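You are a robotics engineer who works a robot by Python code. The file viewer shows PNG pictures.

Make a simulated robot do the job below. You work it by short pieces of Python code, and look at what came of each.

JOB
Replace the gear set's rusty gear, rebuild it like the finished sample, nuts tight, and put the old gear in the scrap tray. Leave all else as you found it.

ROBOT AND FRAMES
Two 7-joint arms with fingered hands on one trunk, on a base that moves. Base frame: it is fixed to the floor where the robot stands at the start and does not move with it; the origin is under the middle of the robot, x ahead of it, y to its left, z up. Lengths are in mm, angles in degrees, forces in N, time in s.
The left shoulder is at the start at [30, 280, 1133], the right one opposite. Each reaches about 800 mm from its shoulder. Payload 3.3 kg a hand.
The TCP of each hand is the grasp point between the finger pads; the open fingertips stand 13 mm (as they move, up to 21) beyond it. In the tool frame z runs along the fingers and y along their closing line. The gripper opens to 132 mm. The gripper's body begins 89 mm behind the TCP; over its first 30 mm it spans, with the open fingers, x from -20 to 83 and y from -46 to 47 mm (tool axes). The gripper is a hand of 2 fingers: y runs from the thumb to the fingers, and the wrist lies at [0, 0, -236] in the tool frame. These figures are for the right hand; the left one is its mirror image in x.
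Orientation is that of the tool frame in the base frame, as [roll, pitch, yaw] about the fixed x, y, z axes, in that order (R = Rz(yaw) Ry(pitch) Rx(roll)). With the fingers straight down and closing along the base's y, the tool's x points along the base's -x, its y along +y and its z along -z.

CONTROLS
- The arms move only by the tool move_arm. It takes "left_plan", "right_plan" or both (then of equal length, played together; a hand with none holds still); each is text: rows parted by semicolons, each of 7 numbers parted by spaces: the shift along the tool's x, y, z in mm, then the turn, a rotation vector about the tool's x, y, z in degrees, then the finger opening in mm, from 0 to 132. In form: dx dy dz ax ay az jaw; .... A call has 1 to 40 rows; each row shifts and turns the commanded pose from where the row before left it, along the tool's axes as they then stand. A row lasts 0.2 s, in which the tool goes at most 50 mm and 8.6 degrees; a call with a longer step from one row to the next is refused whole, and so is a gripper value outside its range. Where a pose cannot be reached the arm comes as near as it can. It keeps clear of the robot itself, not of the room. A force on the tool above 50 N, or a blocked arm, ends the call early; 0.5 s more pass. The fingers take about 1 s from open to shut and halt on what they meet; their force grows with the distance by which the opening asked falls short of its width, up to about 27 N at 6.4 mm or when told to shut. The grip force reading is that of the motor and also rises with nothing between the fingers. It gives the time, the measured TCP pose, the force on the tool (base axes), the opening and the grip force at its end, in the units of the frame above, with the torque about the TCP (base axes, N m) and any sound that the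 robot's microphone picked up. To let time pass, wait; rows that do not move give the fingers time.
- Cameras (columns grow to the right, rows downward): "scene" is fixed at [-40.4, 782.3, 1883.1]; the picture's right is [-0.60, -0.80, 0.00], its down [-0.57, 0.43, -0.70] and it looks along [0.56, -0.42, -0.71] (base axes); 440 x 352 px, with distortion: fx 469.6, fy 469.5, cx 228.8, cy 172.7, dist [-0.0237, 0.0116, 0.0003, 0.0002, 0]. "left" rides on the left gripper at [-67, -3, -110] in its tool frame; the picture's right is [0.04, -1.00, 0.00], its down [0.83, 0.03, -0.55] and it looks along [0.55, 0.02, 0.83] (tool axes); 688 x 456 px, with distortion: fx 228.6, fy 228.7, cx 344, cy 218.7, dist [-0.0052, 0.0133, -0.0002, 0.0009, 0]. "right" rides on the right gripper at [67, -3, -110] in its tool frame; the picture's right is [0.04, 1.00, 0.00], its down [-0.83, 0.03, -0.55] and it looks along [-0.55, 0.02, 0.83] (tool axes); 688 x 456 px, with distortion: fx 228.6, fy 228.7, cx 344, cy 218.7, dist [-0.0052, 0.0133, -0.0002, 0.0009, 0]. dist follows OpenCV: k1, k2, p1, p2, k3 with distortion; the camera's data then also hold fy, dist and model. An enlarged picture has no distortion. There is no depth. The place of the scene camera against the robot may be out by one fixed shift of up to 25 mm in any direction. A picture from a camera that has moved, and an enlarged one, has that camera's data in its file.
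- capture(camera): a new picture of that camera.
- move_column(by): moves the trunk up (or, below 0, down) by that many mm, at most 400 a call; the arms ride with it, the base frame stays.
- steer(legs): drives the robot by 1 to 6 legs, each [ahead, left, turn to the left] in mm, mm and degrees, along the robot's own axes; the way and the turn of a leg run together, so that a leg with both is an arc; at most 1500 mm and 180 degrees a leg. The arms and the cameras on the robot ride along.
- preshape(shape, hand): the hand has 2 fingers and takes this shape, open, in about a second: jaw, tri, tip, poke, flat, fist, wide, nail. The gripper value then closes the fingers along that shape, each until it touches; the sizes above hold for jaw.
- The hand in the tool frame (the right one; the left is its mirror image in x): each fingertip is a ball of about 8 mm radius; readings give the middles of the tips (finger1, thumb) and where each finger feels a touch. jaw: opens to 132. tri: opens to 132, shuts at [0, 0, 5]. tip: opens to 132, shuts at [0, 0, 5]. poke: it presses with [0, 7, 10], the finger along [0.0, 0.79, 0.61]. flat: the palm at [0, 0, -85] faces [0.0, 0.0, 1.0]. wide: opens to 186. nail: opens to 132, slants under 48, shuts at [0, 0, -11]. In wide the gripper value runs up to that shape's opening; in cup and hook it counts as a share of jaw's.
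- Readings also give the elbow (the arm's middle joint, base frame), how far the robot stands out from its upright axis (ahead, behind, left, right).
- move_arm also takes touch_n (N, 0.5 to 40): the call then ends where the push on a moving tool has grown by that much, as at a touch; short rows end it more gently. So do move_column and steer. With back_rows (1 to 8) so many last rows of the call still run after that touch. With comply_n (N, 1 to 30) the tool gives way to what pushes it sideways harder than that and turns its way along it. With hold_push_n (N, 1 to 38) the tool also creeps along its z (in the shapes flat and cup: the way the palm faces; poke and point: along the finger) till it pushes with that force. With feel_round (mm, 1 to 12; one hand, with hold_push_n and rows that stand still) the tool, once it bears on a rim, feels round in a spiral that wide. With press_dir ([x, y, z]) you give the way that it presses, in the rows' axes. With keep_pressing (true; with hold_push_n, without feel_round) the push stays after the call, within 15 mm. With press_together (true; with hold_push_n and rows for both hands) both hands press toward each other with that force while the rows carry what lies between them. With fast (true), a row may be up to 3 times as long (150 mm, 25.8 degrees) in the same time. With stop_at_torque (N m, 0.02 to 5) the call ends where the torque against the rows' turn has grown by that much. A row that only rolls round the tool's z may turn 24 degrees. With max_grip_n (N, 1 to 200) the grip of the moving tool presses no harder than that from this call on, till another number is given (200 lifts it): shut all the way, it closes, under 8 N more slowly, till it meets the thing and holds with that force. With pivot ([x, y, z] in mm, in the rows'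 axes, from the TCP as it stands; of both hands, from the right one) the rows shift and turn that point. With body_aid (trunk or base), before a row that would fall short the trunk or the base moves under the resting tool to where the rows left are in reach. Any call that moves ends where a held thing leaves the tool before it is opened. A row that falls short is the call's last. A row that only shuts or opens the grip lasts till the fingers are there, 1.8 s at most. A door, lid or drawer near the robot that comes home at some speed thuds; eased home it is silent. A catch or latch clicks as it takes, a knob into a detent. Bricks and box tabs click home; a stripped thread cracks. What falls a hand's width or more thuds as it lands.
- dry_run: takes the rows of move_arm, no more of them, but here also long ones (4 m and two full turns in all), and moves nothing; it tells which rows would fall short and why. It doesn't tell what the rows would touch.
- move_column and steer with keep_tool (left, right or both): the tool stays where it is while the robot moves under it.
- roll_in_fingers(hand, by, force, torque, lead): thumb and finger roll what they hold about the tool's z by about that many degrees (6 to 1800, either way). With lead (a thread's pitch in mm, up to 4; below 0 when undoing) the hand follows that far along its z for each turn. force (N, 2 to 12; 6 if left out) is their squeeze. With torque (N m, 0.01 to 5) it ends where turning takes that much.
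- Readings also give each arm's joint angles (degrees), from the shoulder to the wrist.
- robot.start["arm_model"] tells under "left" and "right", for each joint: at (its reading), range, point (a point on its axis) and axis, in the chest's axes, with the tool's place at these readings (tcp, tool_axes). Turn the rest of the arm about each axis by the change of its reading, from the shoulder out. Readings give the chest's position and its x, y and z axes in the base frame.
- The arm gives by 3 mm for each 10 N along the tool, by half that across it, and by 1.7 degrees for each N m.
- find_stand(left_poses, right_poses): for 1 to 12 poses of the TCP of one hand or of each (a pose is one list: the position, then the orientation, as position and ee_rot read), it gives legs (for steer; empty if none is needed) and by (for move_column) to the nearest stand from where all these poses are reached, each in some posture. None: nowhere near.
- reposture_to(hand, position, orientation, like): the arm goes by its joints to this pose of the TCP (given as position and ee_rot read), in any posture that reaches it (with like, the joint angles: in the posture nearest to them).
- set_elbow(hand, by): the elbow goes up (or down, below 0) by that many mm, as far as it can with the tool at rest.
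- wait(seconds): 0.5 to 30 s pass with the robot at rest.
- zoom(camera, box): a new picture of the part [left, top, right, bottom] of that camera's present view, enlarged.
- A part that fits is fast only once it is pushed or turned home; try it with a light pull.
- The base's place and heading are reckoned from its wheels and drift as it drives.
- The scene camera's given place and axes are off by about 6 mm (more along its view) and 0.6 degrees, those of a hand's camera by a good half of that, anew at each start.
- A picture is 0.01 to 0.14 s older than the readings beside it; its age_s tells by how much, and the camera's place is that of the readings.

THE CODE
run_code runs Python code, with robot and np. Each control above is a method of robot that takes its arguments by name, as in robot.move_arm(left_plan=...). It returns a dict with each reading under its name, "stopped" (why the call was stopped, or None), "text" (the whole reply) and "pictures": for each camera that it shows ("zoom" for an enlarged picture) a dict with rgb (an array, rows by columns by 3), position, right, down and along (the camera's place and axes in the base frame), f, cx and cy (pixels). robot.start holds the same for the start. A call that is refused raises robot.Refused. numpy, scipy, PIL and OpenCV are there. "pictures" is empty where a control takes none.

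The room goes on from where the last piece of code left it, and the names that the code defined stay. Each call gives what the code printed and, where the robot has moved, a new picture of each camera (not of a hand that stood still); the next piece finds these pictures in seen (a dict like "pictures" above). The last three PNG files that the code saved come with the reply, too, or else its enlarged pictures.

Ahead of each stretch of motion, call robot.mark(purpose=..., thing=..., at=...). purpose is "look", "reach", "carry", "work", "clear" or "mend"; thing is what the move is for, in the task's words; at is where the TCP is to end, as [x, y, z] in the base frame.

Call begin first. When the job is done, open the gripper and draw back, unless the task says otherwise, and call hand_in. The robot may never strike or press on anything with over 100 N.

Request:
begin()

```text
The code runs in /workdir/runs/start0.
clock: 0.0
left_position: [222.3, 267.5, 1143.7]
left_ee_rot: [-179.9, -0.2, 180.0]
left_force: [-0.8, -0.6, 0.3]
left_wrist_torque: [0.0, 0.02, 0.01]
left_opening: 131.9
left_gripper_force: 0.0
left_shape: jaw
left_fingertips: [[0.3, 74.1, 5.4], [-0.8, -75.5, 4.5]]
left_joint angles: [-1.5, 146.6, 60.4, 120.4, -83.1, 70.2, -108.6]
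left_elbow: [62.5, 419.2, 1389.7]
right_position: [284.0, 15.7, 986.1]
right_ee_rot: [-179.9, -0.2, 180.0]
right_force: [-0.5, 0.0, 0.2]
right_wrist_torque: [0.02, 0.02, 0.01]
right_opening: 132.2
right_gripper_force: 0.0
right_shape: jaw
right_fingertips: [[-0.2, 73.5, 5.7], [0.5, -74.1, 5.5]]
right_joint angles: [136.2, -10.7, -99.6, 96.1, -65.3, 40.2, 112.2]
right_elbow: [238.5, -197.7, 1322.1]
trunk travel left (down, up): [-415.0, 346.0]
robot x, y, heading: [2.3, 4.7, 0.1]
stands out: [331.0, 280.0, 492.0, 339.0]
chest position: [12.4, 0.7, 1132.2]
chest axes: [[0.9988, -0.0001, -0.0485], [0.0, 1.0, -0.0015], [0.0485, 0.0015, 0.9988]]
at 0 s; pictures: scene, right, left
```

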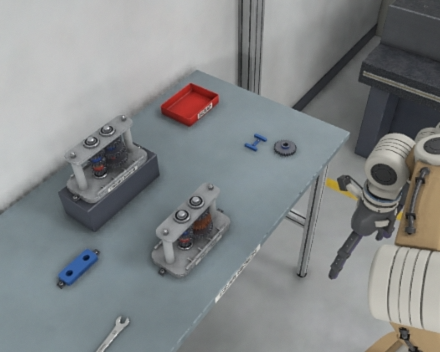

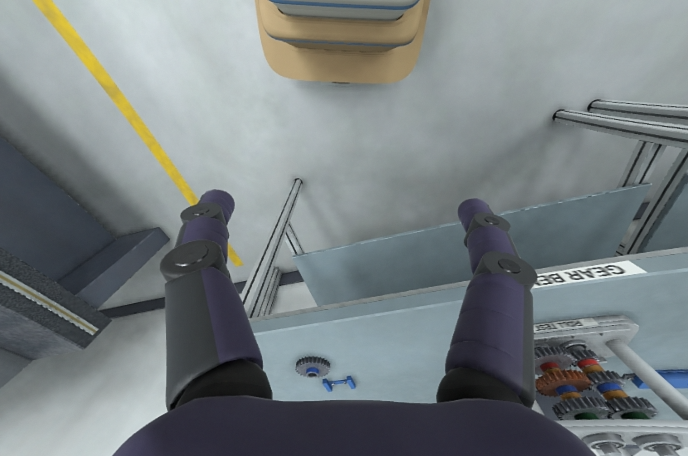

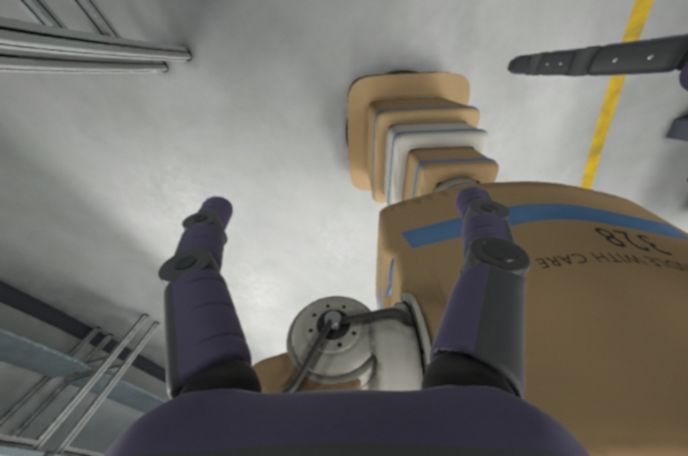

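```python
from PIL import Image
import cv2, json
def save(p,name,scale=1):
    im=Image.fromarray(p['rgb'] if isinstance(p,dict) else p)
    if scale!=1: im=im.resize((int(im.width*scale),int(im.height*scale)),Image.LANCZOS)
    im.save(name)
print(robot.start.keys())
for k,v in robot.start['pictures'].items():
    print(k,{a:b for a,b in v.items() if a!='rgb'})
print(robot.start['arm_model'])
z1=robot.zoom(camera='scene',box=[140,175,250,285])['pictures']['zoom']
z2=robot.zoom(camera='scene',box=[50,105,175,235])['pictures']['zoom']
z3=robot.zoom(camera='scene',box=[230,115,310,179])['pictures']['zoom']
print(z1['rgb'].shape,{a:b for a,b in z1.items() if a!='rgb'})
save(z1,'a.png');save(z2,'b.png');save(z3,'c.png')
```

```text
dict_keys(['stopped', 'text', 'clock', 'left_position', 'left_ee_rot', 'left_force', 'left_wrist_torque', 'left_opening', 'left_gripper_force', 'left_shape', 'left_fingertips', 'left_joint angles', 'left_elbow', 'right_position', 'right_ee_rot', 'right_force', 'right_wrist_torque', 'right_opening', 'right_gripper_force', 'right_shape', 'right_fingertips', 'right_joint angles', 'right_elbow', 'trunk travel left (down, up)', 'robot x, y, heading', 'stands out', 'chest position', 'chest axes', 'pictures', 'arm_model'])
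scene {'position': array([ -40.4,  782.3, 1883.1]), 'right': array([-0.6013, -0.799 ,  0.    ]), 'down': array([-0.5708,  0.4296, -0.6997]), 'along': array([ 0.5591, -0.4208, -0.7144]), 'f': 469.6, 'cx': 228.8, 'cy': 172.7, 'fy': 469.5, 'dist': array([-0.0237,  0.0116,  0.0003,  0.0002,  0.    ]), 'model': 'radial', 'age_s': 0.057}
right {'position': array([ 214.4,   11.8, 1096.3]), 'right': array([-0.0426,  0.9991, -0.0012]), 'down': array([0.8335, 0.0363, 0.5514]), 'along': array([ 0.5509,  0.0224, -0.8342]), 'f': 228.6, 'cx': 344.0, 'cy': 218.7, 'fy': 228.7, 'dist': array([-0.0052,  0.0133, -0.0002,  0.0009,  0.    ]), 'model': 'radial', 'age_s': 0.05}
left {'position': array([ 289.5,  264.2, 1254.7]), 'right': array([-4.150e-02, -9.992e-01, -5.000e-04]), 'down': array([-0.8316,  0.0342,  0.5543]), 'along': array([-0.5539,  0.0233, -0.8323]), 'f': 228.6, 'cx': 344.0, 'cy': 218.7, 'fy': 228.7, 'dist': array([-0.0052,  0.0133, -0.0002,  0.0009,  0.    ]), 'model': 'radial', 'age_s': 0.036}
{'left': {'at': [-1.55, 146.6, 60.36, 120.39, -83.06, 70.22, -108.63], 'range': [[-66.0, 170.0], [-23.0, 147.0], [-147.0, 147.0], [2.0, 144.0], [-84.0, 84.0], [-115.0, 115.0], [-172.0, 172.0]], 'point': [[17.1, 212.5, 1.2], [17.1, 278.6, 1.2], [18.8, 326.6, 74.2], [37.3, 418.0, 257.7], [129.5, 241.9, 280.5], [193.7, 263.2, 259.7], [196.4, 263.3, 204.8]], 'axis': [[0.0001, -1.0, -0.0015], [0.9997, 0.0001, -0.0245], [-0.0204, -0.5492, -0.8354], [0.8622, 0.4134, -0.2928], [-0.2737, -0.1063, -0.9559], [-0.319, 0.9477, -0.0141], [-0.0496, -0.0018, 0.9988]], 'slides': [False, False, False, False, False, False, False], 'tcp': [205.4, 263.6, 23.7], 'tool_axes': [[-0.9988, 0.0002, -0.0496], [0.0001, 1.0, 0.0018], [0.0496, 0.0018, -0.9988]]}, 'right': {'at': [136.17, -10.75, -99.61, 96.15, -65.33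, 40.19, 112.21], 'range': [[-66.0, 170.0], [-23.0, 147.0], [-147.0, 147.0], [2.0, 144.0], [-84.0, 84.0], [-115.0, 115.0], [-172.0, 172.0]], 'point': [[17.1, -215.8, 0.5], [17.1, -281.9, 0.4], [76.4, -265.7, 62.5], [214.5, -200.4, 200.4], [218.0, -5.4, 156.0], [262.9, 12.0, 104.1], [265.6, 12.1, 49.2]], 'axis': [[0.0001, -1.0, -0.0015], [0.7232, 0.0011, -0.6906], [0.6785, 0.1855, 0.7108], [-0.7346, 0.1631, 0.6586], [0.6739, 0.2882, 0.6803], [-0.3783, 0.9255, -0.0174], [0.0498, 0.0016, -0.9988]], 'slides': [False, False, False, False, False, False, False], 'tcp': [274.7, 12.4, -131.9], 'tool_axes': [[-0.9988, -0.0007, -0.0498], [-0.0008, 1.0, 0.0016], [0.0498, 0.0016, -0.9988]]}}
(351, 440, 3) {'position': array([ -40.4,  782.3, 1883.1]), 'right': array([-0.6013, -0.799 ,  0.    ]), 'down': array([-0.5708,  0.4296, -0.6997]), 'along': array([ 0.5591, -0.4208, -0.7144]), 'f': 1493.8, 'cx': 327.7, 'cy': -7.3, 'age_s': 0.057}
at 0 s; pictures: a.png, b.png, c.png
```

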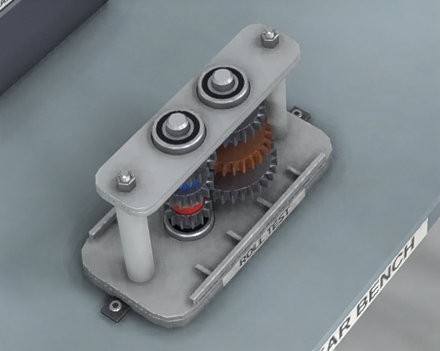

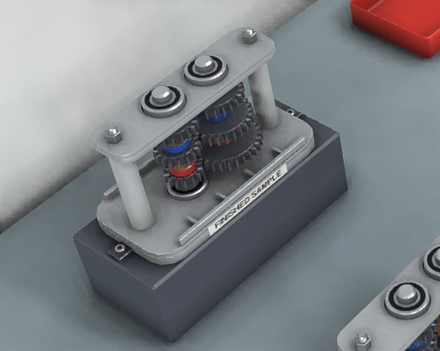

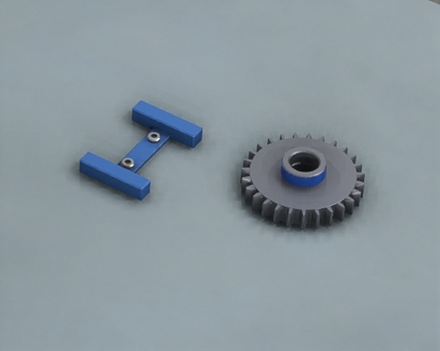

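```python
z1=robot.zoom(camera='scene',box=[40,235,140,352])['pictures']['zoom']
z2=robot.zoom(camera='right',box=[520,300,688,456])['pictures']['zoom']
z3=robot.zoom(camera='right',box=[280,335,380,405])['pictures']['zoom']
print(z1['rgb'].shape,z2['rgb'].shape)
save(z1,'a.png',2);save(z2,'b.png',1.5);save(z3,'c.png')
```

```text
(351, 440, 3) (452, 688, 3)
at 0 s; pictures: a.png, b.png, c.png
```

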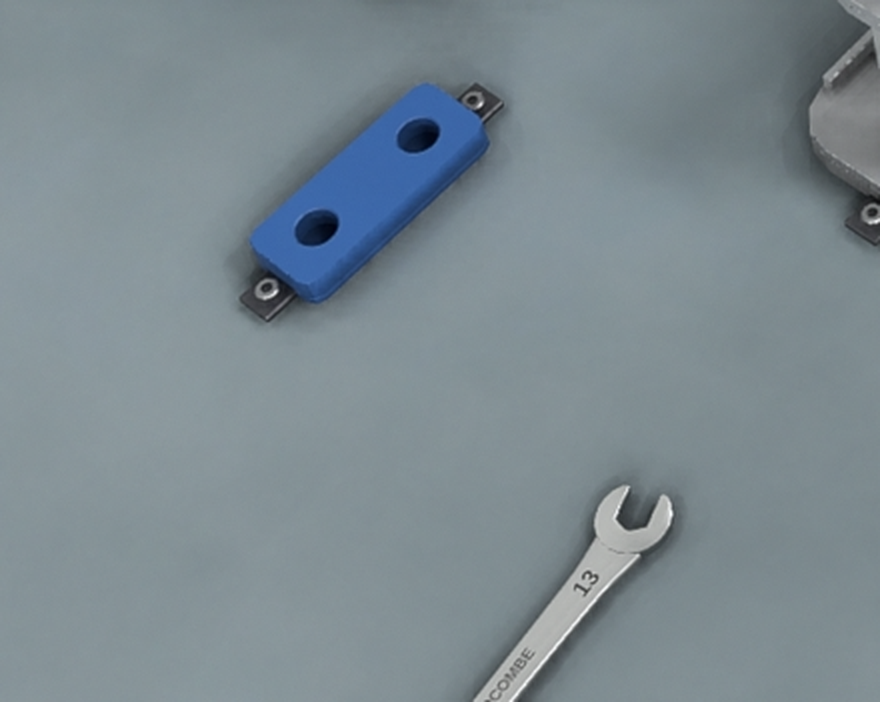

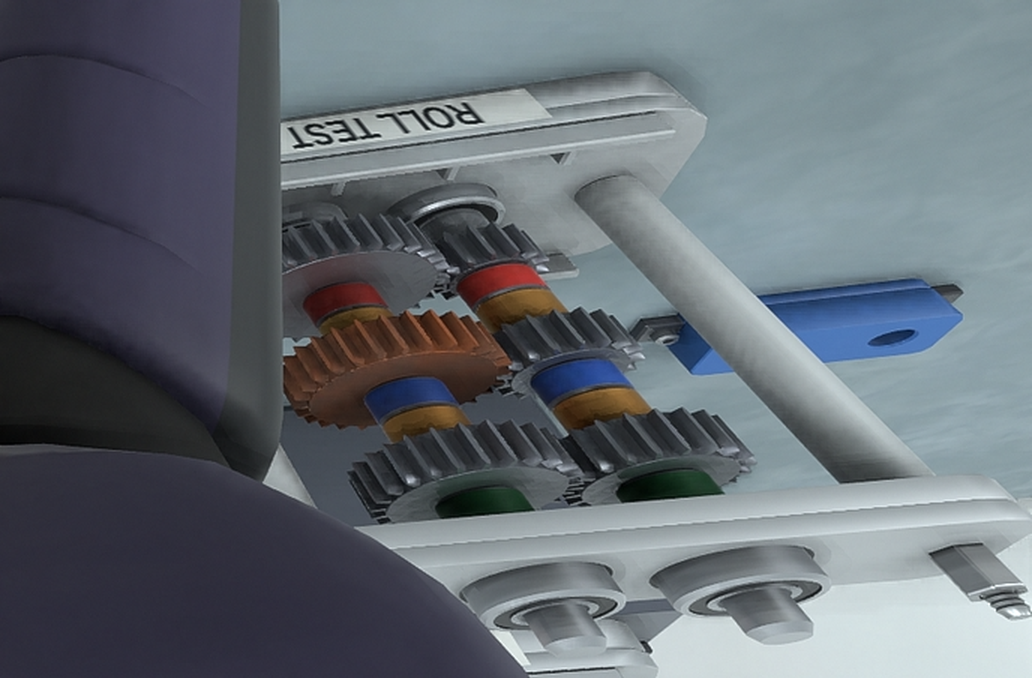

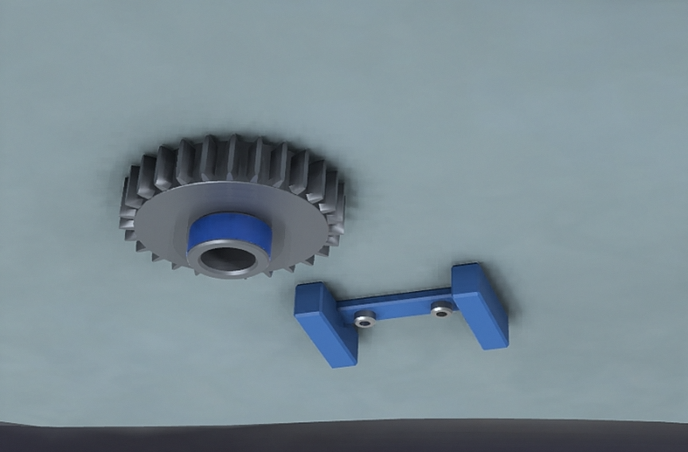

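```python
z1=robot.zoom(camera='scene',box=[160,195,233,253])['pictures']['zoom']
z2=robot.zoom(camera='scene',box=[72,128,145,186])['pictures']['zoom']
z3=robot.zoom(camera='scene',box=[150,72,230,136])['pictures']['zoom']
print(z1['rgb'].shape,z2['rgb'].shape)
save(z1,'a.png',2.5);save(z2,'b.png',2.5);save(z3,'c.png',1.5)
```

```text
(351, 440, 3) (351, 440, 3)
at 0 s; pictures: a.png, b.png, c.png
```

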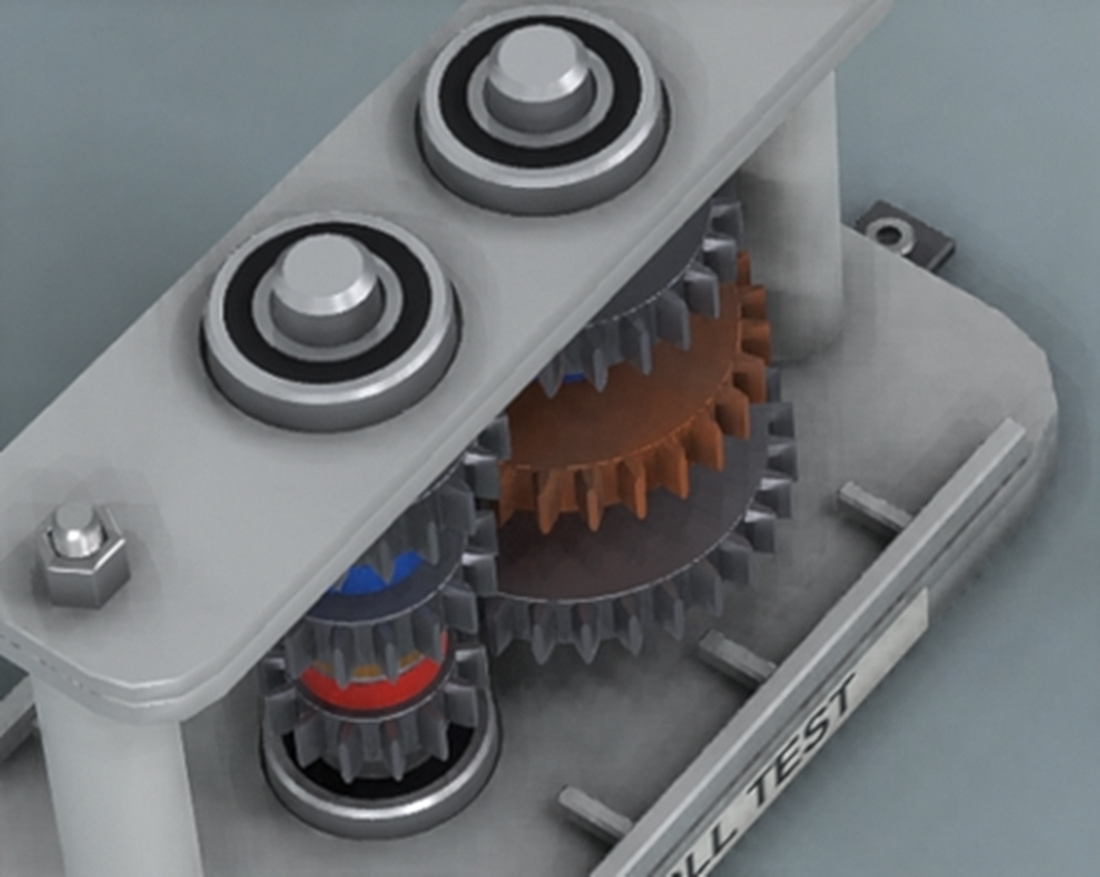

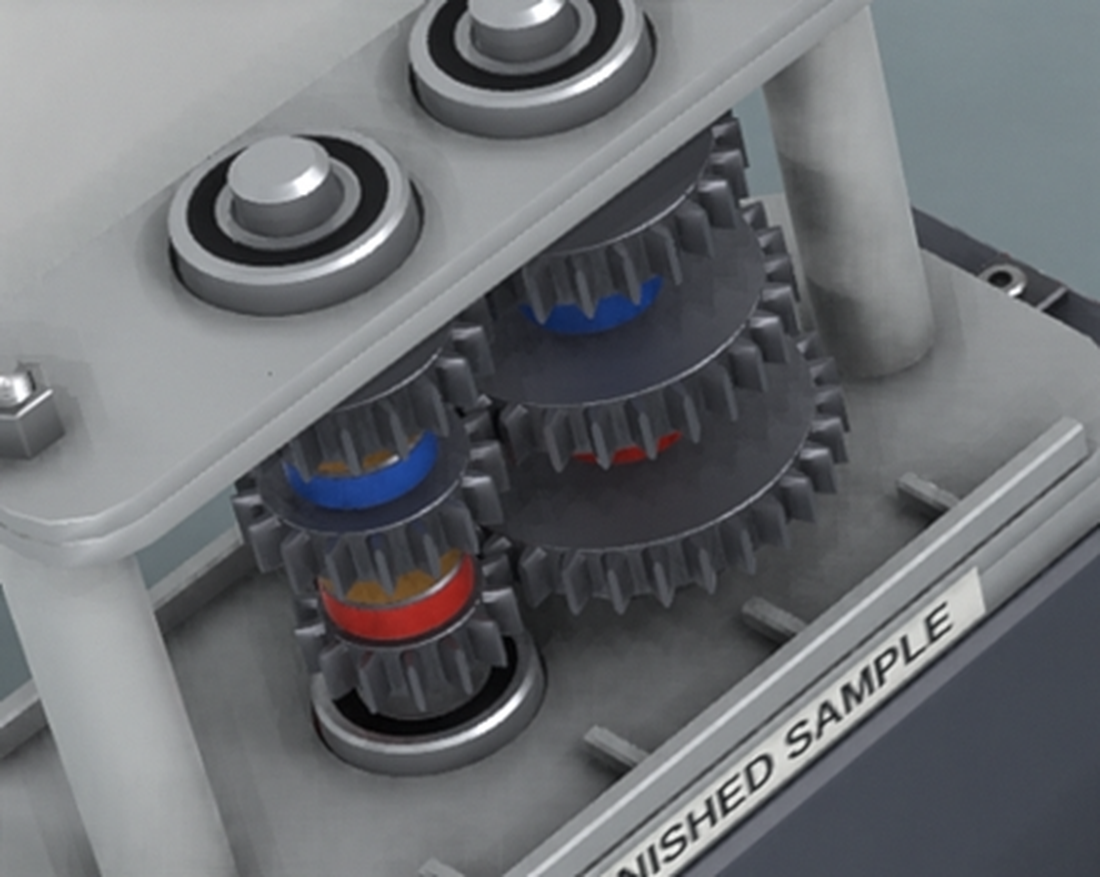

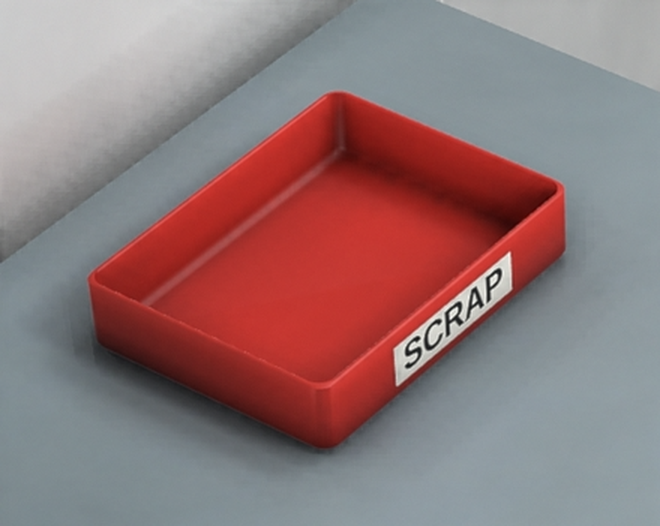

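```python
from scipy.spatial.transform import Rotation as Rot
from scipy.optimize import least_squares
np.set_printoptions(precision=1,suppress=True,linewidth=150)
def ray(p,u,v):
    fx=p['f'];fy=p.get('fy',fx)
    if p.get('dist') is not None:
        K=np.array([[fx,0,p['cx']],[0,fy,p['cy']],[0,0,1.]])
        x,y=cv2.undistortPoints(np.array([[[u,v]]],float),K,np.array(p['dist']))[0,0]
    else: x=(u-p['cx'])/fx;y=(v-p['cy'])/fy
    d=x*np.array(p['right'])+y*np.array(p['down'])+np.array(p['along'])
    return np.array(p['position'],float),d/np.linalg.norm(d)
def proj(p,P):
    P=np.atleast_2d(np.array(P,float))-p['position']
    c=np.c_[P@p['right'],P@p['down'],P@p['along']]
    fx=p['f'];fy=p.get('fy',fx)
    K=np.array([[fx,0,p['cx']],[0,fy,p['cy']],[0,0,1.]])
    d=np.array(p['dist']) if p.get('dist') is not None else np.zeros(5)
    return cv2.projectPoints(c,np.zeros(3),np.zeros(3),K,d)[0][:,0].squeeze()
def onz(p,u,v,z):
    o,d=ray(p,u,v);return o+d*(z-o[2])/d[2]
def tri(*rays):
    A=np.zeros((3,3));b=np.zeros(3)
    for o,d in rays:
        M=np.eye(3)-np.outer(d,d);A+=M;b+=M@o
    P=np.linalg.solve(A,b)
    return P,[round(float(np.linalg.norm(np.cross(P-o,d))),1) for o,d in rays]
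def Z(cam,box): return robot.zoom(camera=cam,box=[int(round(b)) for b in box])['pictures']['zoom']
sA=z1
sG=Z('scene',[230,115,310,179]); rG=Z('right',[280,335,380,405]); rA=Z('right',[520,300,688,456]); sW=Z('scene',[40,235,140,352]); sB=Z('scene',[140,175,250,285])
print('gear hub',tri(ray(sG,303,160),ray(rG,229,259)))
print('Hscrew1',tri(ray(sG,154,136),ray(rG,365,319)))
print('Hscrew2',tri(ray(sG,127,162),ray(rG,442,311)))
print('shaftL',tri(ray(sA,322/2.5,262/2.5),ray(rA,779/1.5,633/1.5)))
print('shaftR',tri(ray(sA,540/2.5,52/2.5),ray(rA,572/1.5,642/1.5)))
print('studL',tri(ray(sA,73/2.5,515/2.5),ray(rA,1012/1.5,612/1.5)))
print('blue hole L',tri(ray(sW,316/2,227/2),ray(rA,892/1.5,339/1.5)))
print('blue screw R',tri(ray(sW,474/2,99/2),ray(rA,668/1.5,339/1.5)))
save(sB,'a.png',2.5)
```

```text
gear hub (array([738.6, -29.5, 881.7]), [2.1, 2.1])
Hscrew1 (array([820.5,  14.1, 866.1]), [2.5, 2.5])
Hscrew2 (array([812.7,  41.1, 865.9]), [2.8, 2.8])
shaftL (array([ 612.9,  434.9, 1002. ]), [1.9, 1.9])
shaftR (array([ 629.1,  381.5, 1001.4]), [1.5, 1.5])
studL (array([ 594.5,  493.4, 1000.8]), [2.1, 2.1])
blue hole L (array([713.3, 715.7, 873.6]), [3.2, 3.2])
blue screw R (array([738.2, 633.2, 865.3]), [2.6, 2.6])
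at 0 s; pictures: a.png
```

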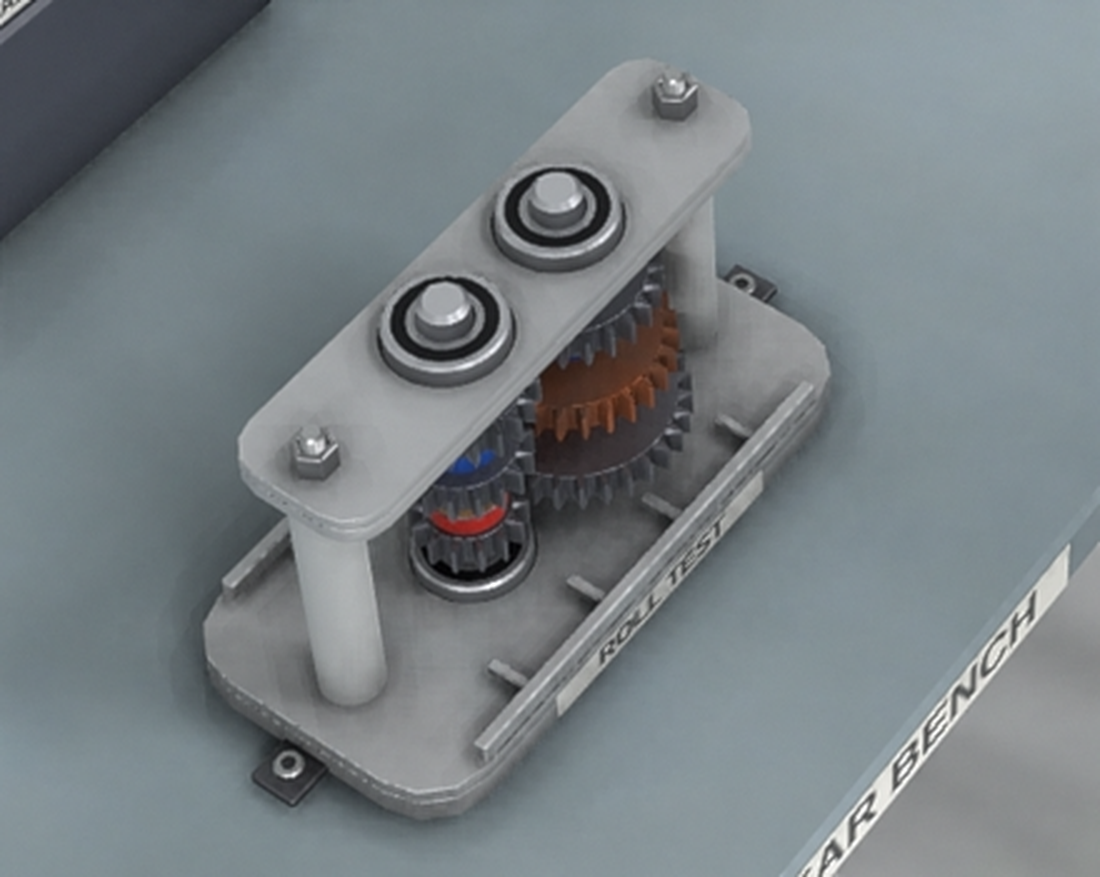

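```python
S0=robot.start['pictures']['scene']
for n,(u,v,z) in dict(studR=(674,80,1001),studL=(313,439,1001),shL=(441,300,1002),shR=(557,187,1002),screwL=(288,764,865),screwR=(742,283,865),
   pl1=(240,445,984),pl2=(645,58,984),pl3=(750,125,984),pl4=(370,520,984),pilLbase=(352,680,875)).items():
    print(n,onz(sB,u/2.5,v/2.5,z))
for n,(u,v,z) in dict(wjaw=(638,510,862),wjawtip1=(626,487,864),wjawtip2=(667,496,864),wh=(498,690,864),bh1=(316,227,874),bh2=(418,135,874)).items():
    print(n,onz(sW,u/2,v/2,z))
for n,(u,v,z) in dict(tray=(190,104,865),edge1=(350,132,860),edge2=(172,351,860),edge3=(195,68,860),edge4=(0,213,860),sample=(100,140,1060)).items():
    print(n,onz(S0,u,v,z))
for n,(u,v,z) in dict(h1a=(137,103,872),h1b=(200,131,872),h2a=(84,155,872),h2b=(148,183,872),gl=(241,176,870),gr=(365,176,870),hl=(281,160,882),hr=(326,160,882),bl=(289,160,882),br=(319,160,882)).items():
    print(n,onz(sG,u,v,z))
```

```text
studR [ 642.7  326.8 1001. ]
studL [ 588.8  495.8 1001. ]
shL [ 610.   437.1 1002. ]
shR [ 626.6  383.1 1002. ]
screwL [580.5 525.5 865. ]
screwR [653.7 294.1 865. ]
pl1 [612.2 509.  984. ]
pl2 [669.7 319.9 984. ]
pl3 [624.7 309.8 984. ]
pl4 [565.3 492.5 984. ]
pilLbase [588.9 495.4 875. ]
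wjaw [521.7 668.1 862. ]
wjawtip1 [532.1 667.5 864. ]
wjawtip2 [519.  656.5 864. ]
wh [487.9 744.  864. ]
bh1 [709.2 717.  874. ]
bh2 [725.9 663.2 874. ]
tray [1111.6   87.4  865. ]
edge1 [ 669.  -258.1  860. ]
edge2 [392.  615.3 860. ]
edge3 [1297.6  -59.4  860. ]
edge4 [1021.9  792.4  860. ]
sample [ 904.7  496.4 1060. ]
h1a [842.4  10.7 872. ]
h1b [800.3  -3.1 872. ]
h2a [825.  65. 872.]
h2b [783.7  50.4 872. ]
gl [757.4   1.8 870. ]
gr [713.9 -56.  870. ]
hl [744.4 -16.5 882. ]
hr [728.7 -37.4 882. ]
bl [741.6 -20.2 882. ]
br [731.1 -34.1 882. ]
at 0 s; pictures: none, as the robot has not moved
```

```python
TH=17.6
def Rz(a): return Rot.from_euler('z',a,degrees=True).as_matrix()
def B(x,y,z): return Rz(TH)@np.array([x,y,z],float)
def toB(P): return Rz(-TH)@np.array(P,float)
def Rdown(yaw): return Rot.from_euler('xyz',[180,0,180+yaw],degrees=True).as_matrix()
def eul(R): return Rot.from_matrix(R).as_euler('xyz',degrees=True)
def pose(P,R): return [float(x) for x in list(P)+list(eul(R))]
for n,P in dict(studR=[642.7,326.8,1001],studL=[588.8,495.8,1001],shL=[610,437.1,1002],shR=[626.6,383.1,1002],gear=[738,-29,880],H=[816,28,870],tray=[1111,87,865],wj=[521.7,668,862],wh=[488,744,864],bh=[717,690,874]).items(): print(n,toB(P))
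R0=robot.start['pictures']['right'];L0=robot.start['pictures']['left']
for z in (50,150,250): print('base front',z,onz(R0,340,82,z),onz(R0,270,65,z),onz(R0,418,65,z))
for z in (0,): print('leg',toB(onz(R0,298,180,0)),toB(onz(R0,556,116,0)),toB(onz(R0,591,105,0)))
for z in (150,250,350): print('shelf',toB(onz(R0,294,257,z)),toB(onz(R0,648,184,z)))
rp=[pose(B(712,175,1060),Rdown(TH+90)),pose(B(712,175,920),Rdown(TH+90)),pose(B(712,293,1000),Rdown(TH+90)),pose(B(694,-251,875),Rdown(TH+90)),pose(B(1070,-240,880),Rdown(TH+90))]
lp=[pose(B(690,560,865),Rdown(TH)),pose(B(712,380,995),Rdown(TH))]
for a in (dict(right_poses=rp,left_poses=lp),dict(right_poses=rp[:4],left_poses=lp),dict(right_poses=rp)):
    try: print(robot.find_stand(**a)['text'])
    except Exception as e: print(e)
```

```text
studR [ 711.4  117.2 1001. ]
studL [ 711.2  294.6 1001. ]
shL [ 713.6  232.2 1002. ]
shR [ 713.1  175.7 1002. ]
gear [ 694.7 -250.8  880. ]
H [ 786.3 -220.   870. ]
tray [1085.3 -253.   865. ]
wj [699.3 479.  862. ]
wh [690.1 561.6 864. ]
bh [892.1 440.9 874. ]
base front 50 [262.5  -3.6  50. ] [ 218.9 -271.2   50. ] [195.5 290.1  50. ]
base front 150 [257.9  -2.1 150. ] [ 218.4 -244.1  150. ] [197.3 263.5 150. ]
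base front 250 [253.3  -0.6 250. ] [ 218.  -217.1  250. ] [199.1 236.9 250. ]
leg [ 613.3 -411.6    0. ] [628. 795.   0.] [621.1 921.9   0. ]
shelf [ 985.9 -555.1  150. ] [ 982.6 1112.9  150. ]
shelf [ 903.7 -502.1  250. ] [900.8 989.6 250. ]
shelf [ 821.5 -449.1  350. ] [818.9 866.4 350. ]
legs: None
by: None
legs: [[300.0, 375.0, 0.0], [0.0, 0.0, 15.0]]
by: -100.0
legs: [[375.0, 225.0, 0.0], [0.0, 0.0, 60.0]]
by: 200.0
at 0 s; pictures: scene
```

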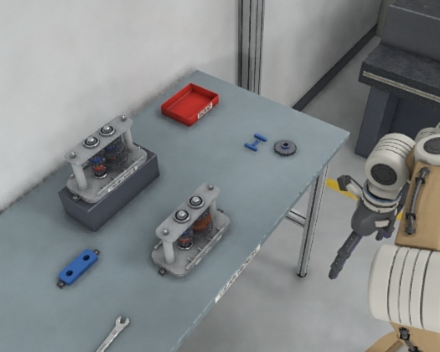

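```python
AM=robot.start['arm_model']
def rodr(a,t):
    K=np.array([[0,-a[2],a[1]],[a[2],0,-a[0]],[-a[1],a[0],0]]);return np.eye(3)+np.sin(t)*K+(1-np.cos(t))*K@K
_M={h:dict(at=np.array(AM[h]['at']),pt=np.array(AM[h]['point']),ax=np.array([np.array(a)/np.linalg.norm(a) for a in AM[h]['axis']]),tcp=np.array(AM[h]['tcp']),R=np.array(AM[h]['tool_axes']).T,rg=np.array(AM[h]['range'])) for h in AM}
def fk(h,q,full=False):
    m=_M[h];R=np.eye(3);t=np.zeros(3);pts=[];axs=[]
    for i in range(7):
        pts.append(R@m['pt'][i]+t);axs.append(R@m['ax'][i])
        Ri=rodr(m['ax'][i],np.radians(q[i]-m['at'][i]));ti=m['pt'][i]-Ri@m['pt'][i]
        t=R@ti+t;R=R@Ri
    if full: return R@m['tcp']+t,R@m['R'],np.array(pts),np.array(axs)
    return R@m['tcp']+t,R@m['R']
def ik(h,P,R,q0,it=60):
    m=_M[h];q=np.array(q0,float);lo,hi=m['rg'].T;mid=(lo+hi)/2;hw=(hi-lo)/2
    for k in range(it):
        p,r,pts,axs=fk(h,q,True)
        e=np.r_[P-p,200*Rot.from_matrix(R@r.T).as_rotvec()]
        J=np.r_[np.cross(axs,p-pts).T,200*axs.T]
        s=(q-mid)/hw
        w=1/(1+8*np.abs(s)**6)
        Jp=(w[:,None]*J.T)@np.linalg.inv(J@(w[:,None]*J.T)+25*np.eye(6))
        dq=Jp@e
        if k<it-12: dq+= (np.eye(7)-Jp@J)@(-0.15*s**3)
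        n=np.abs(dq).max()
        if n>0.3: dq*=0.3/n
        q=np.clip(q+np.degrees(dq),lo,hi)
    p,r=fk(h,q)
    return q,np.linalg.norm(P-p)+200*np.linalg.norm(Rot.from_matrix(R@r.T).as_rotvec()),np.min(np.minimum(q-lo,hi-q))
CH=np.array(robot.start['chest axes']).T
def test(h,Pb,yaw,stand,dz=0,q0=None,R=None):
    # bench coords, robot facing the bench
    c=np.array([stand[0]+10,stand[1],1132+dz])
    R=Rdown(yaw) if R is None else R
    return ik(h,CH.T@(np.array(Pb)-c),CH.T@R,_M[h]['at'] if q0 is None else q0)
print(fk('right',_M['right']['at']))
for stand in ((250,120),(300,120),(300,200)):
  for dz in (-100,0,100):
    print('stand',stand,dz)
    for n,h,P,y in (('gearTop','right',(712,176,1060),90),('gearLow','right',(712,176,920),90),('nutL','right',(712,294,1000),60),('new','right',(694,-251,875),45),('wr','left',(690,560,865),-90),('wr2','left',(712,380,995),-90)):
        q,e,mg=test(h,P,y,stand,dz);print('  ',n,q.round(),round(e,1),round(mg))
```

```text
(array([ 274.7,   12.4, -131.9]), array([[-1., -0.,  0.],
       [-0.,  1.,  0.],
       [-0.,  0., -1.]]))
stand (250, 120) -100
   gearTop [ 133.  -23. -147.   13.   -7.  102.   32.] 103.8 0
   gearLow [ 123.  -23. -147.   23.    0.   91.   37.] 122.5 0
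   nutL [ 128.  -23. -147.   12.  -12.   93.   67.] 245.4 0
   new [ 133.   32. -134.   79.  -78.   36.   -7.] 0.0 6
   wr [ -40.  147.  -30.   86.   26.   53. -172.] 232.2 0
   wr2 [ -27.  147.    4.   80.   -3.   72. -172.] 224.3 0
stand (250, 120) 0
   gearTop [ 123.  -23. -147.   12.   -8.  100.   30.] 136.8 0
   gearLow [ 118.  -23. -147.   35.  -25.   72.   17.] 113.9 0
   nutL [ 119.  -23. -147.   17.  -14.   85.   65.] 246.9 0
   new [ 117.   38. -124.   83.  -74.   21.   -3.] 0.0 10
   wr [ -51.  147.  -25.   88.   20.   40. -172.] 237.5 0
   wr2 [ -35.  147.   11.   87.  -16.   58. -172.] 216.0 0
stand (250, 120) 100
   gearTop [ 122.  -23. -147.   34.  -18.   78.   22.] 113.3 0
   gearLow [ 105.  -23. -147.   37.  -28.   59.   14.] 103.0 0
   nutL [ 109.  -23. -147.   24.   12.   74.   87.] 215.2 0
   new [  98.   40. -115.   77.  -70.    9.   -7.] 0.0 14
   wr [ -66.  147.  -22.   84.   19.   28. -172.] 248.2 0
   wr2 [ -48.  147.   18.   90.  -25.   42. -172.] 218.3 0
stand (300, 120) -100
   gearTop [ 136.  -23. -147.   15.   -4.  108.   37.] 103.2 0
   gearLow [ 140.  -23. -147.   54.  -11.   75.   33.] 73.5 0
   nutL [ 131.  -23. -147.   13.  -11.   97.   71.] 259.3 0
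   new [ 140.   41. -132.   97.  -78.   32.    2.] 0.0 6
   wr [ -33.  147.  -29.   98.   20.   51. -172.] 234.1 0
   wr2 [ -19.  147.    7.   91.  -10.   70. -172.] 182.1 0
stand (300, 120) 0
   gearTop [ 141.  -23. -147.   47.   -5.   83.   37.] 67.1 0
   gearLow [ 127.  -23. -138.   56.  -40.   58.   12.] 84.4 0
   nutL [ 117.  -23. -147.   10.   -5.   93.   74.] 279.7 0
   new [ 121.   47. -124.  101.  -75.   16.    5.] 0.0 9
   wr [ -45.  147.  -24.  100.   13.   36. -172.] 226.7 0
   wr2 [ -29.  147.   19.   98.  -28.   53. -172.] 163.4 0
stand (300, 120) 100
   gearTop [ 133.  -23. -141.   57.  -30.   65.   19.] 80.6 0
   gearLow [ 108.  -23. -135.   49.  -53.   43.    1.] 105.3 0
   nutL [ 111.  -23. -147.   19.  -11.   78.   69.] 286.0 0
   new [ 100.   48. -115.   95.  -70.    3.    2.] 0.0 14
   wr [ -61.  147.  -22.   96.   15.   22. -172.] 232.3 0
   wr2 [ -44.  147.   28.  102.  -37.   34. -172.] 154.1 0
stand (300, 200) -100
   gearTop [ 151.  -21. -147.   48.  -13.   95.   22.] 39.8 0
   gearLow [ 137.  -17. -127.   63.  -63.   60.  -10.] 0.0 6
   nutL [ 130.  -23. -147.   19.   11.  101.   84.] 129.0 0
   new [ 141.   46. -139.   87.  -83.   32.  -16.] 0.0 1
   wr [ -28.  147.   -4.  103.  -10.   50. -172.] 176.8 0
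   wr2 [ -22.  147.   24.   89.  -25.   69. -172.] 210.0 0
stand (300, 200) 0
   gearTop [ 144.  -20. -135.   60.  -55.   72.   -7.] 0.0 3
   gearLow [ 122.  -13. -118.   69.  -67.   38.   -7.] 0.0 10
   nutL [ 134.  -23. -147.   44.   -9.   77.   66.] 130.7 0
   new [ 122.   54. -127.   91.  -78.   17.  -12.] 0.0 6
   wr [ -41.  147.    1.  106.  -15.   32. -172.] 166.6 0
   wr2 [ -36.  147.   39.   96.  -45.   49. -172.] 190.2 0
stand (300, 200) 100
   gearTop [ 128.  -14. -120.   68.  -66.   46.   -8.] 0.0 9
   gearLow [ 105.  -13. -116.   66.  -68.   22.  -10.] 0.0 10
   nutL [ 124.  -23. -147.   51.  -26.   61.   54.] 157.2 0
   new [  99.   56. -114.   86.  -72.    5.  -15.] 0.0 12
   wr [ -58.  147.    1.  102.   -9.   18. -172.] 185.7 0
   wr2 [ -54.  147.   50.   99.  -55.   29. -172.] 183.7 0
at 0 s; pictures: none, as the robot has not moved
```

```python
rng=np.random.default_rng(0)
def allik(h,Pb,yaw,stand,dz=0,n=14,R=None):
    out=[]
    lo,hi=_M[h]['rg'].T
    for i in range(n):
        q0=lo+(hi-lo)*rng.uniform(.1,.9,7)
        q,e,mg=test(h,Pb,yaw,stand,dz,q0,R)
        if e<1 and not any(np.abs(q-o[0]).max()<25 for o in out): out.append((q,mg))
    return sorted(out,key=lambda o:-o[1])
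import time;t=time.time()
for stand in ((260,200),(260,320)):
  for dz in (0,150,300):
    print('stand',stand,dz)
    for n,h,P,y in (('gearTop','right',(712,176,1060),90),('gearLow','right',(712,176,920),90),('nutL','right',(712,294,1000),60),('new','right',(694,-251,875),45),('wr','left',(690,560,865),-90),('wr+','left',(690,560,865),90),('wr2','left',(712,380,995),90)):
        print('  ',n,[(q.round().astype(int).tolist(),round(mg)) for q,mg in allik(h,P,y,stand,dz)[:2]])
print(time.time()-t)
```

```text
stand (260, 200) 0
   gearTop []
   gearLow [([119, -21, -130, 51, -65, 50, -16], 2)]
   nutL []
   new [([115, -2, 119, 79, 66, 27, 58], 18), ([118, 46, -127, 76, -77, 21, -18], 7)]
   wr [([116, 41, -121, 89, -75, 18, 135], 9), ([-56, 144, 42, 92, -62, 24, 141], 3)]
   wr+ [([116, 41, -123, 89, -74, 18, -44], 10), ([117, -17, 124, 91, 63, 23, 17], 6)]
   wr2 [([132, 7, -127, 75, -71, 46, -28], 13)]
stand (260, 200) 150
   gearTop [([118, -20, -129, 51, -65, 47, -16], 3)]
   gearLow [([94, -22, -127, 38, -66, 30, -24], 1)]
   nutL []
   new [([90, -1, 114, 65, 67, 7, 69], 17), ([87, 46, -108, 64, -68, 6, -25], 16)]
   wr [([85, 40, -105, 75, -69, -1, 126], 15), ([86, -18, 107, 75, 70, -1, -148], 5)]
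   wr+ [([87, 40, -108, 76, -67, 1, -53], 17), ([91, -16, 118, 78, 62, 5, 27], 7)]
   wr2 [([110, 13, -118, 80, -69, 21, -23], 15)]
stand (260, 200) 300
   gearTop [([93, -23, -128, 36, -65, 30, -24], 0)]
   gearLow []
   nutL []
   new [([43, 24, -1, 24, -40, -60, -113], 22), ([64, 22, -127, 19, -43, 29, -26], 17)]
   wr [([31, 12, 4, 47, -33, -74, 22], 35), ([28, 6, 10, 52, -5, -78, -7], 29)]
   wr+ [([60, 23, -91, 31, -57, -4, -83], 27), ([50, 22, -49, 27, -60, -33, -109], 24)]
   wr2 [([84, 10, -109, 61, -67, 2, -38], 17), ([37, -10, 8, 65, -56, -106, -126], 9)]
stand (260, 320) 0
   gearTop [([140, -6, -138, 62, -70, 65, -31], 9)]
   gearLow [([121, 5, -121, 76, -69, 34, -20], 15)]
   nutL [([132, -23, -140, 52, -53, 68, 21], 0)]
   new [([112, 24, 126, 48, 67, 42, 59], 17), ([-55, 141, 7, 60, -43, 49, -20], 6)]
   wr [([113, 26, -115, 91, -74, 18, 154], 10)]
   wr+ [([115, 25, -119, 92, -70, 19, -25], 14)]
   wr2 [([131, -15, -132, 57, -66, 58, -20], 8)]
stand (260, 320) 150
   gearTop [([119, 5, -121, 76, -69, 32, -20], 15)]
   gearLow [([97, 6, -115, 69, -68, 13, -25], 16)]
   nutL [([108, -19, -125, 49, -68, 36, 11], 4)]
   new [([56, 38, 15, 24, -61, -80, -114], 22), ([64, 23, 26, 21, 62, -77, 131], 19)]
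   wr [([85, 25, -104, 77, -71, -3, 143], 13), ([27, 0, -9, 88, 9, -112, 0], 3)]
   wr+ [([88, 24, -111, 78, -67, 0, -35], 17), ([30, -11, 15, 84, -43, -114, -149], 1)]
   wr2 [([108, -10, -120, 60, -69, 29, -19], 13)]
stand (260, 320) 300
   gearTop [([95, 5, -115, 67, -68, 11, -26], 16)]
   gearLow [([51, -2, -31, 32, -59, -65, -100], 21), ([70, -7, -107, 24, -64, 3, -54], 16)]
   nutL [([57, -19, -22, 28, -53, -81, -70], 4)]
   new []
   wr [([38, 8, -21, 42, -50, -65, 60], 31), ([50, 11, -53, 33, -61, -40, 86], 23)]
   wr+ [([46, 11, -41, 35, -59, -49, -102], 25), ([59, 11, -88, 34, -60, -14, -72], 24)]
   wr2 [([55, -14, -20, 33, -65, -81, -92], 9), ([82, -17, -120, 31, -66, 17, -35], 6)]
10.074385643005371
at 0 s; pictures: none, as the robot has not moved
```

```python
for x in (550,600,650,700,750,800):
    r=robot.find_stand(right_poses=[pose([x,-280,880],Rdown(0))])
    print(x,r['legs'],r['by'])
for x in (600,680,760):
    d=np.array([x,-280,880])-np.array(robot.start['right_position'])
    t=Rdown(0).T@d
    r=robot.dry_run(right_plan=f"{t[0]:.0f} {t[1]:.0f} {t[2]:.0f} 0 0 0 132")
    print(x,r['text'])
```

```text
550 [[75.0, 0.0, 0.0]] 0.0
600 [[150.0, 0.0, 0.0]] 0.0
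650 [[225.0, 0.0, 0.0]] 0.0
700 [[225.0, 0.0, 0.0]] 0.0
750 [[300.0, 0.0, 0.0]] 0.0
800 [[375.0, 0.0, 0.0]] 0.0
600 right hand would fall short: row 1 (row 1: joint 3 at its end (1 is at the shoulder); short by 78.0 mm and 0.0 degrees; the last pose is in reach with the trunk moved by -50.0 mm; with body_aid the robot looks for a place from which the rows are in reach)
right fingertips at the last pose, as now bent (base frame): [[598.0, -208.0, 876.0], [598.0, -356.0, 876.0]]
680 right hand would fall short: row 1 (row 1: joint 3 at its end (1 is at the shoulder); short by 182.0 mm and 0.0 degrees; no clear posture reaches the last pose from here; it does with the base 200.0 mm ahead and 0.0 to the left; with body_aid the robot looks for a place from which the rows are in reach)
right fingertips at the last pose, as now bent (base frame): [[678.0, -208.0, 876.0], [678.0, -356.0, 876.0]]
760 right hand would fall short: row 1 (row 1: joint 3 at its end (1 is at the shoulder); short by 287.0 mm and 0.0 degrees; no clear posture reaches the last pose from here; it does with the base 300.0 mm ahead and 0.0 to the left; with body_aid the robot looks for a place from which the rows are in reach)
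right fingertips at the last pose, as now bent (base frame): [[758.0, -208.0, 876.0], [758.0, -356.0, 876.0]]
at 0 s; pictures: scene
```

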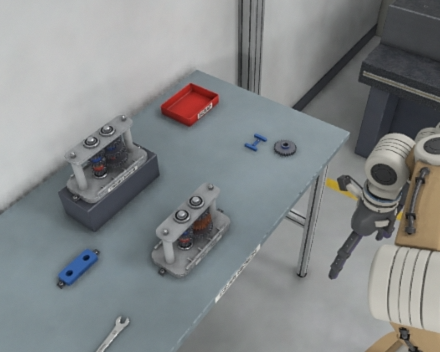

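```python
rB=Z('right',[535,335,655,435])
save(rB,'a.png',1.6)
print(rB['rgb'].shape,rB['f'])
shL=np.array([612.9,434.9]);shR=np.array([629.1,381.5])
def zat(p,u,v,c,r):
    # height where the pixel ray meets the vertical cylinder (near side)
    o,d=ray(p,u,v);a=d[:2]@d[:2];oc=o[:2]-c;b=2*oc@d[:2];cc=oc@oc-r*r
    D=b*b-4*a*cc
    if D<0: return None
    return round(float(o[2]+d[2]*(-b-np.sqrt(D))/(2*a)),1)
def off(p,u,v,c):
    o,d=ray(p,u,v);n=np.array([-d[1],d[0]]);n/=np.linalg.norm(n);return round(float((o[:2]-c)@n),1)
```

```text
(452, 688, 3) 1037.9
at 0 s; pictures: a.png
```

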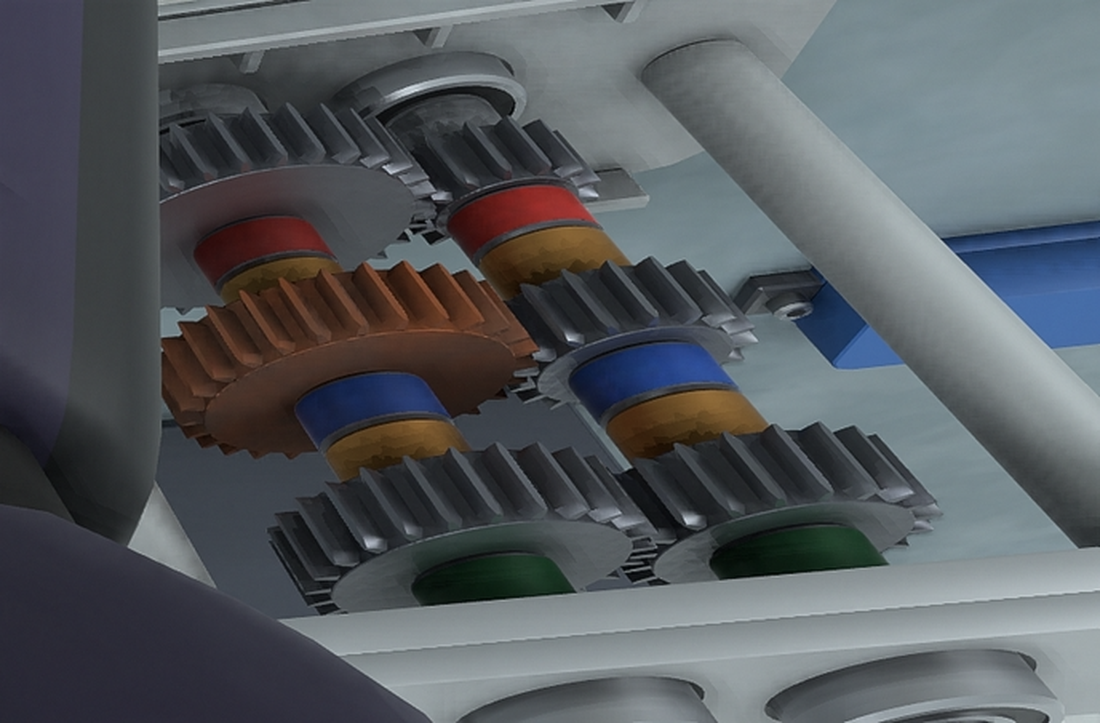

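```python
s=1.6
print('hubR offs',off(rB,296/s,410/s,shR),off(rB,449/s,415/s,shR),'spacer',off(rB,326/s,455/s,shR),off(rB,468/s,448/s,shR))
print('hubL offs',off(rB,570/s,380/s,shL),off(rB,737/s,388/s,shL))
print('greenR',off(rB,270/s,535/s,shR),off(rB,655/s,530/s,shR),'rust',off(rB,538/s,352/s,shR), 'greenL',off(rB,942/s,510/s,shL))
for n,(u,v,r) in dict(red0=(265,216,13),red1=(282,254,13),blue0=(365,372,13),blue1=(385,417,13),green0=(485,551,13)).items(): print(n,zat(rB,u/s,v/s,shR,r))
print('rust teeth',zat(rB,312/s,272/s,shR,36),zat(rB,355/s,327/s,shR,36),'green teeth',zat(rB,425/s,460/s,shR,31),zat(rB,467/s,520/s,shR,31))
def best(h,P,y,stand,hd,dz,seeds):
    c=np.array([stand[0],stand[1],0])+Rz(hd)@np.array([10,0,1132+dz])
    C=Rz(hd)@CH
    res=[ik(h,C.T@(np.array(P)-c),C.T@Rdown(y),s,40) for s in seeds]
    res=[(r[2] if r[1]<1 else -r[1],r[0]) for r in res]
    return max(res,key=lambda r:r[0])
SR=[[119,5,-121,76,-69,32,-20]];SL=[[110,13,-118,80,-69,21,-23]]
tasks=[('gTop','right',(712,232,1060),90),('gLow','right',(712,176,920),90),('nutL','right',(712,294,1020),70),('nutR','right',(712,117,1000),70),('new','right',(694,-251,875),30),('park','right',(700,-50,875),90),
('wr','left',(690,560,865),90),('wL','left',(660,380,990),120),('wR','left',(620,150,990),160),('wR2','left',(612,100,990),190)]
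t=time.time();out=[]
for X in (300,330,360):
  for Y in (200,250,300):
    for hd in (-15,0,15):
      for dz in (50,150):
        ms=[best(h,P,y,(X,Y),hd,dz,SR if h=='right' else SL)[0] for n,h,P,y in tasks]
        out.append((min(ms),X,Y,hd,dz,np.round(ms).astype(int).tolist()))
for o in sorted(out,reverse=True)[:14]: print(o)
print(time.time()-t)
```

```text
hubR offs -13.6 12.2 spacer -13.5 11.4
hubL offs -13.3 11.8
greenR -32.2 31.1 rust 34.1 greenL 25.8
red0 902.8
red1 910.8
blue0 934.7
blue1 942.9
green0 966.5
rust teeth 923.1 934.0 green teeth 955.8 965.9
(np.float64(-99.76546817628311), 360, 200, 0, 50, [2, 15, -100, 19, 6, 15, 10, 17, 4, -58])
(np.float64(-114.61861445629414), 360, 200, 0, 150, [4, 14, -115, 19, 15, 16, 16, 17, 1, -84])
(np.float64(-121.42154459836027), 330, 200, 0, 50, [-13, 13, -121, 18, 8, 15, 11, 17, 4, -66])
(np.float64(-129.3676091143763), 360, 300, -15, 50, [3, 15, -76, 18, 10, 15, 3, 12, -21, -129])
(np.float64(-129.59766265182088), 330, 300, -15, 50, [-20, 11, -112, 17, 10, 15, 10, 18, -19, -130])
(np.float64(-137.62531385423438), 300, 200, 0, 50, [-40, 10, -138, 17, 9, 15, 12, 16, 3, -82])
(np.float64(-139.9744705290077), 330, 200, 0, 150, [1, 12, -140, 18, 15, 17, 16, 17, 2, -86])
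(np.float64(-143.91016538964175), 300, 300, -15, 50, [-56, 5, -144, 14, 1, 14, 10, 18, -24, -133])
(np.float64(-152.5178732079368), 330, 300, -15, 150, [-3, 10, -128, 17, 18, 17, 15, 18, -30, -153])
(np.float64(-153.69786842672548), 360, 300, -15, 150, [5, 14, -86, 18, 15, 17, 14, 12, -38, -154])
(np.float64(-156.05355717888366), 360, 250, 0, 50, [13, 19, 0, 18, 5, 13, 13, 20, -59, -156])
(np.float64(-157.10368532962994), 360, 250, -15, 50, [-54, 6, -157, 16, 11, 16, 5, 4, 8, -23])
(np.float64(-165.37093238644488), 300, 200, 0, 150, [-37, 9, -165, 17, 16, 17, 17, 17, 1, -98])
(np.float64(-165.7527584639251), 330, 250, 0, 50, [10, 18, -30, 17, 7, 13, 13, 19, -70, -166])
5.038750886917114
at 0 s; pictures: none, as the robot has not moved
```

```python
lT=Z('left',[330,50,570,250]); rT=Z('right',[240,0,440,110])
save(lT,'a.png',1.4);save(rT,'b.png',1.4)
```

```text
at 0 s; pictures: a.png, b.png
```

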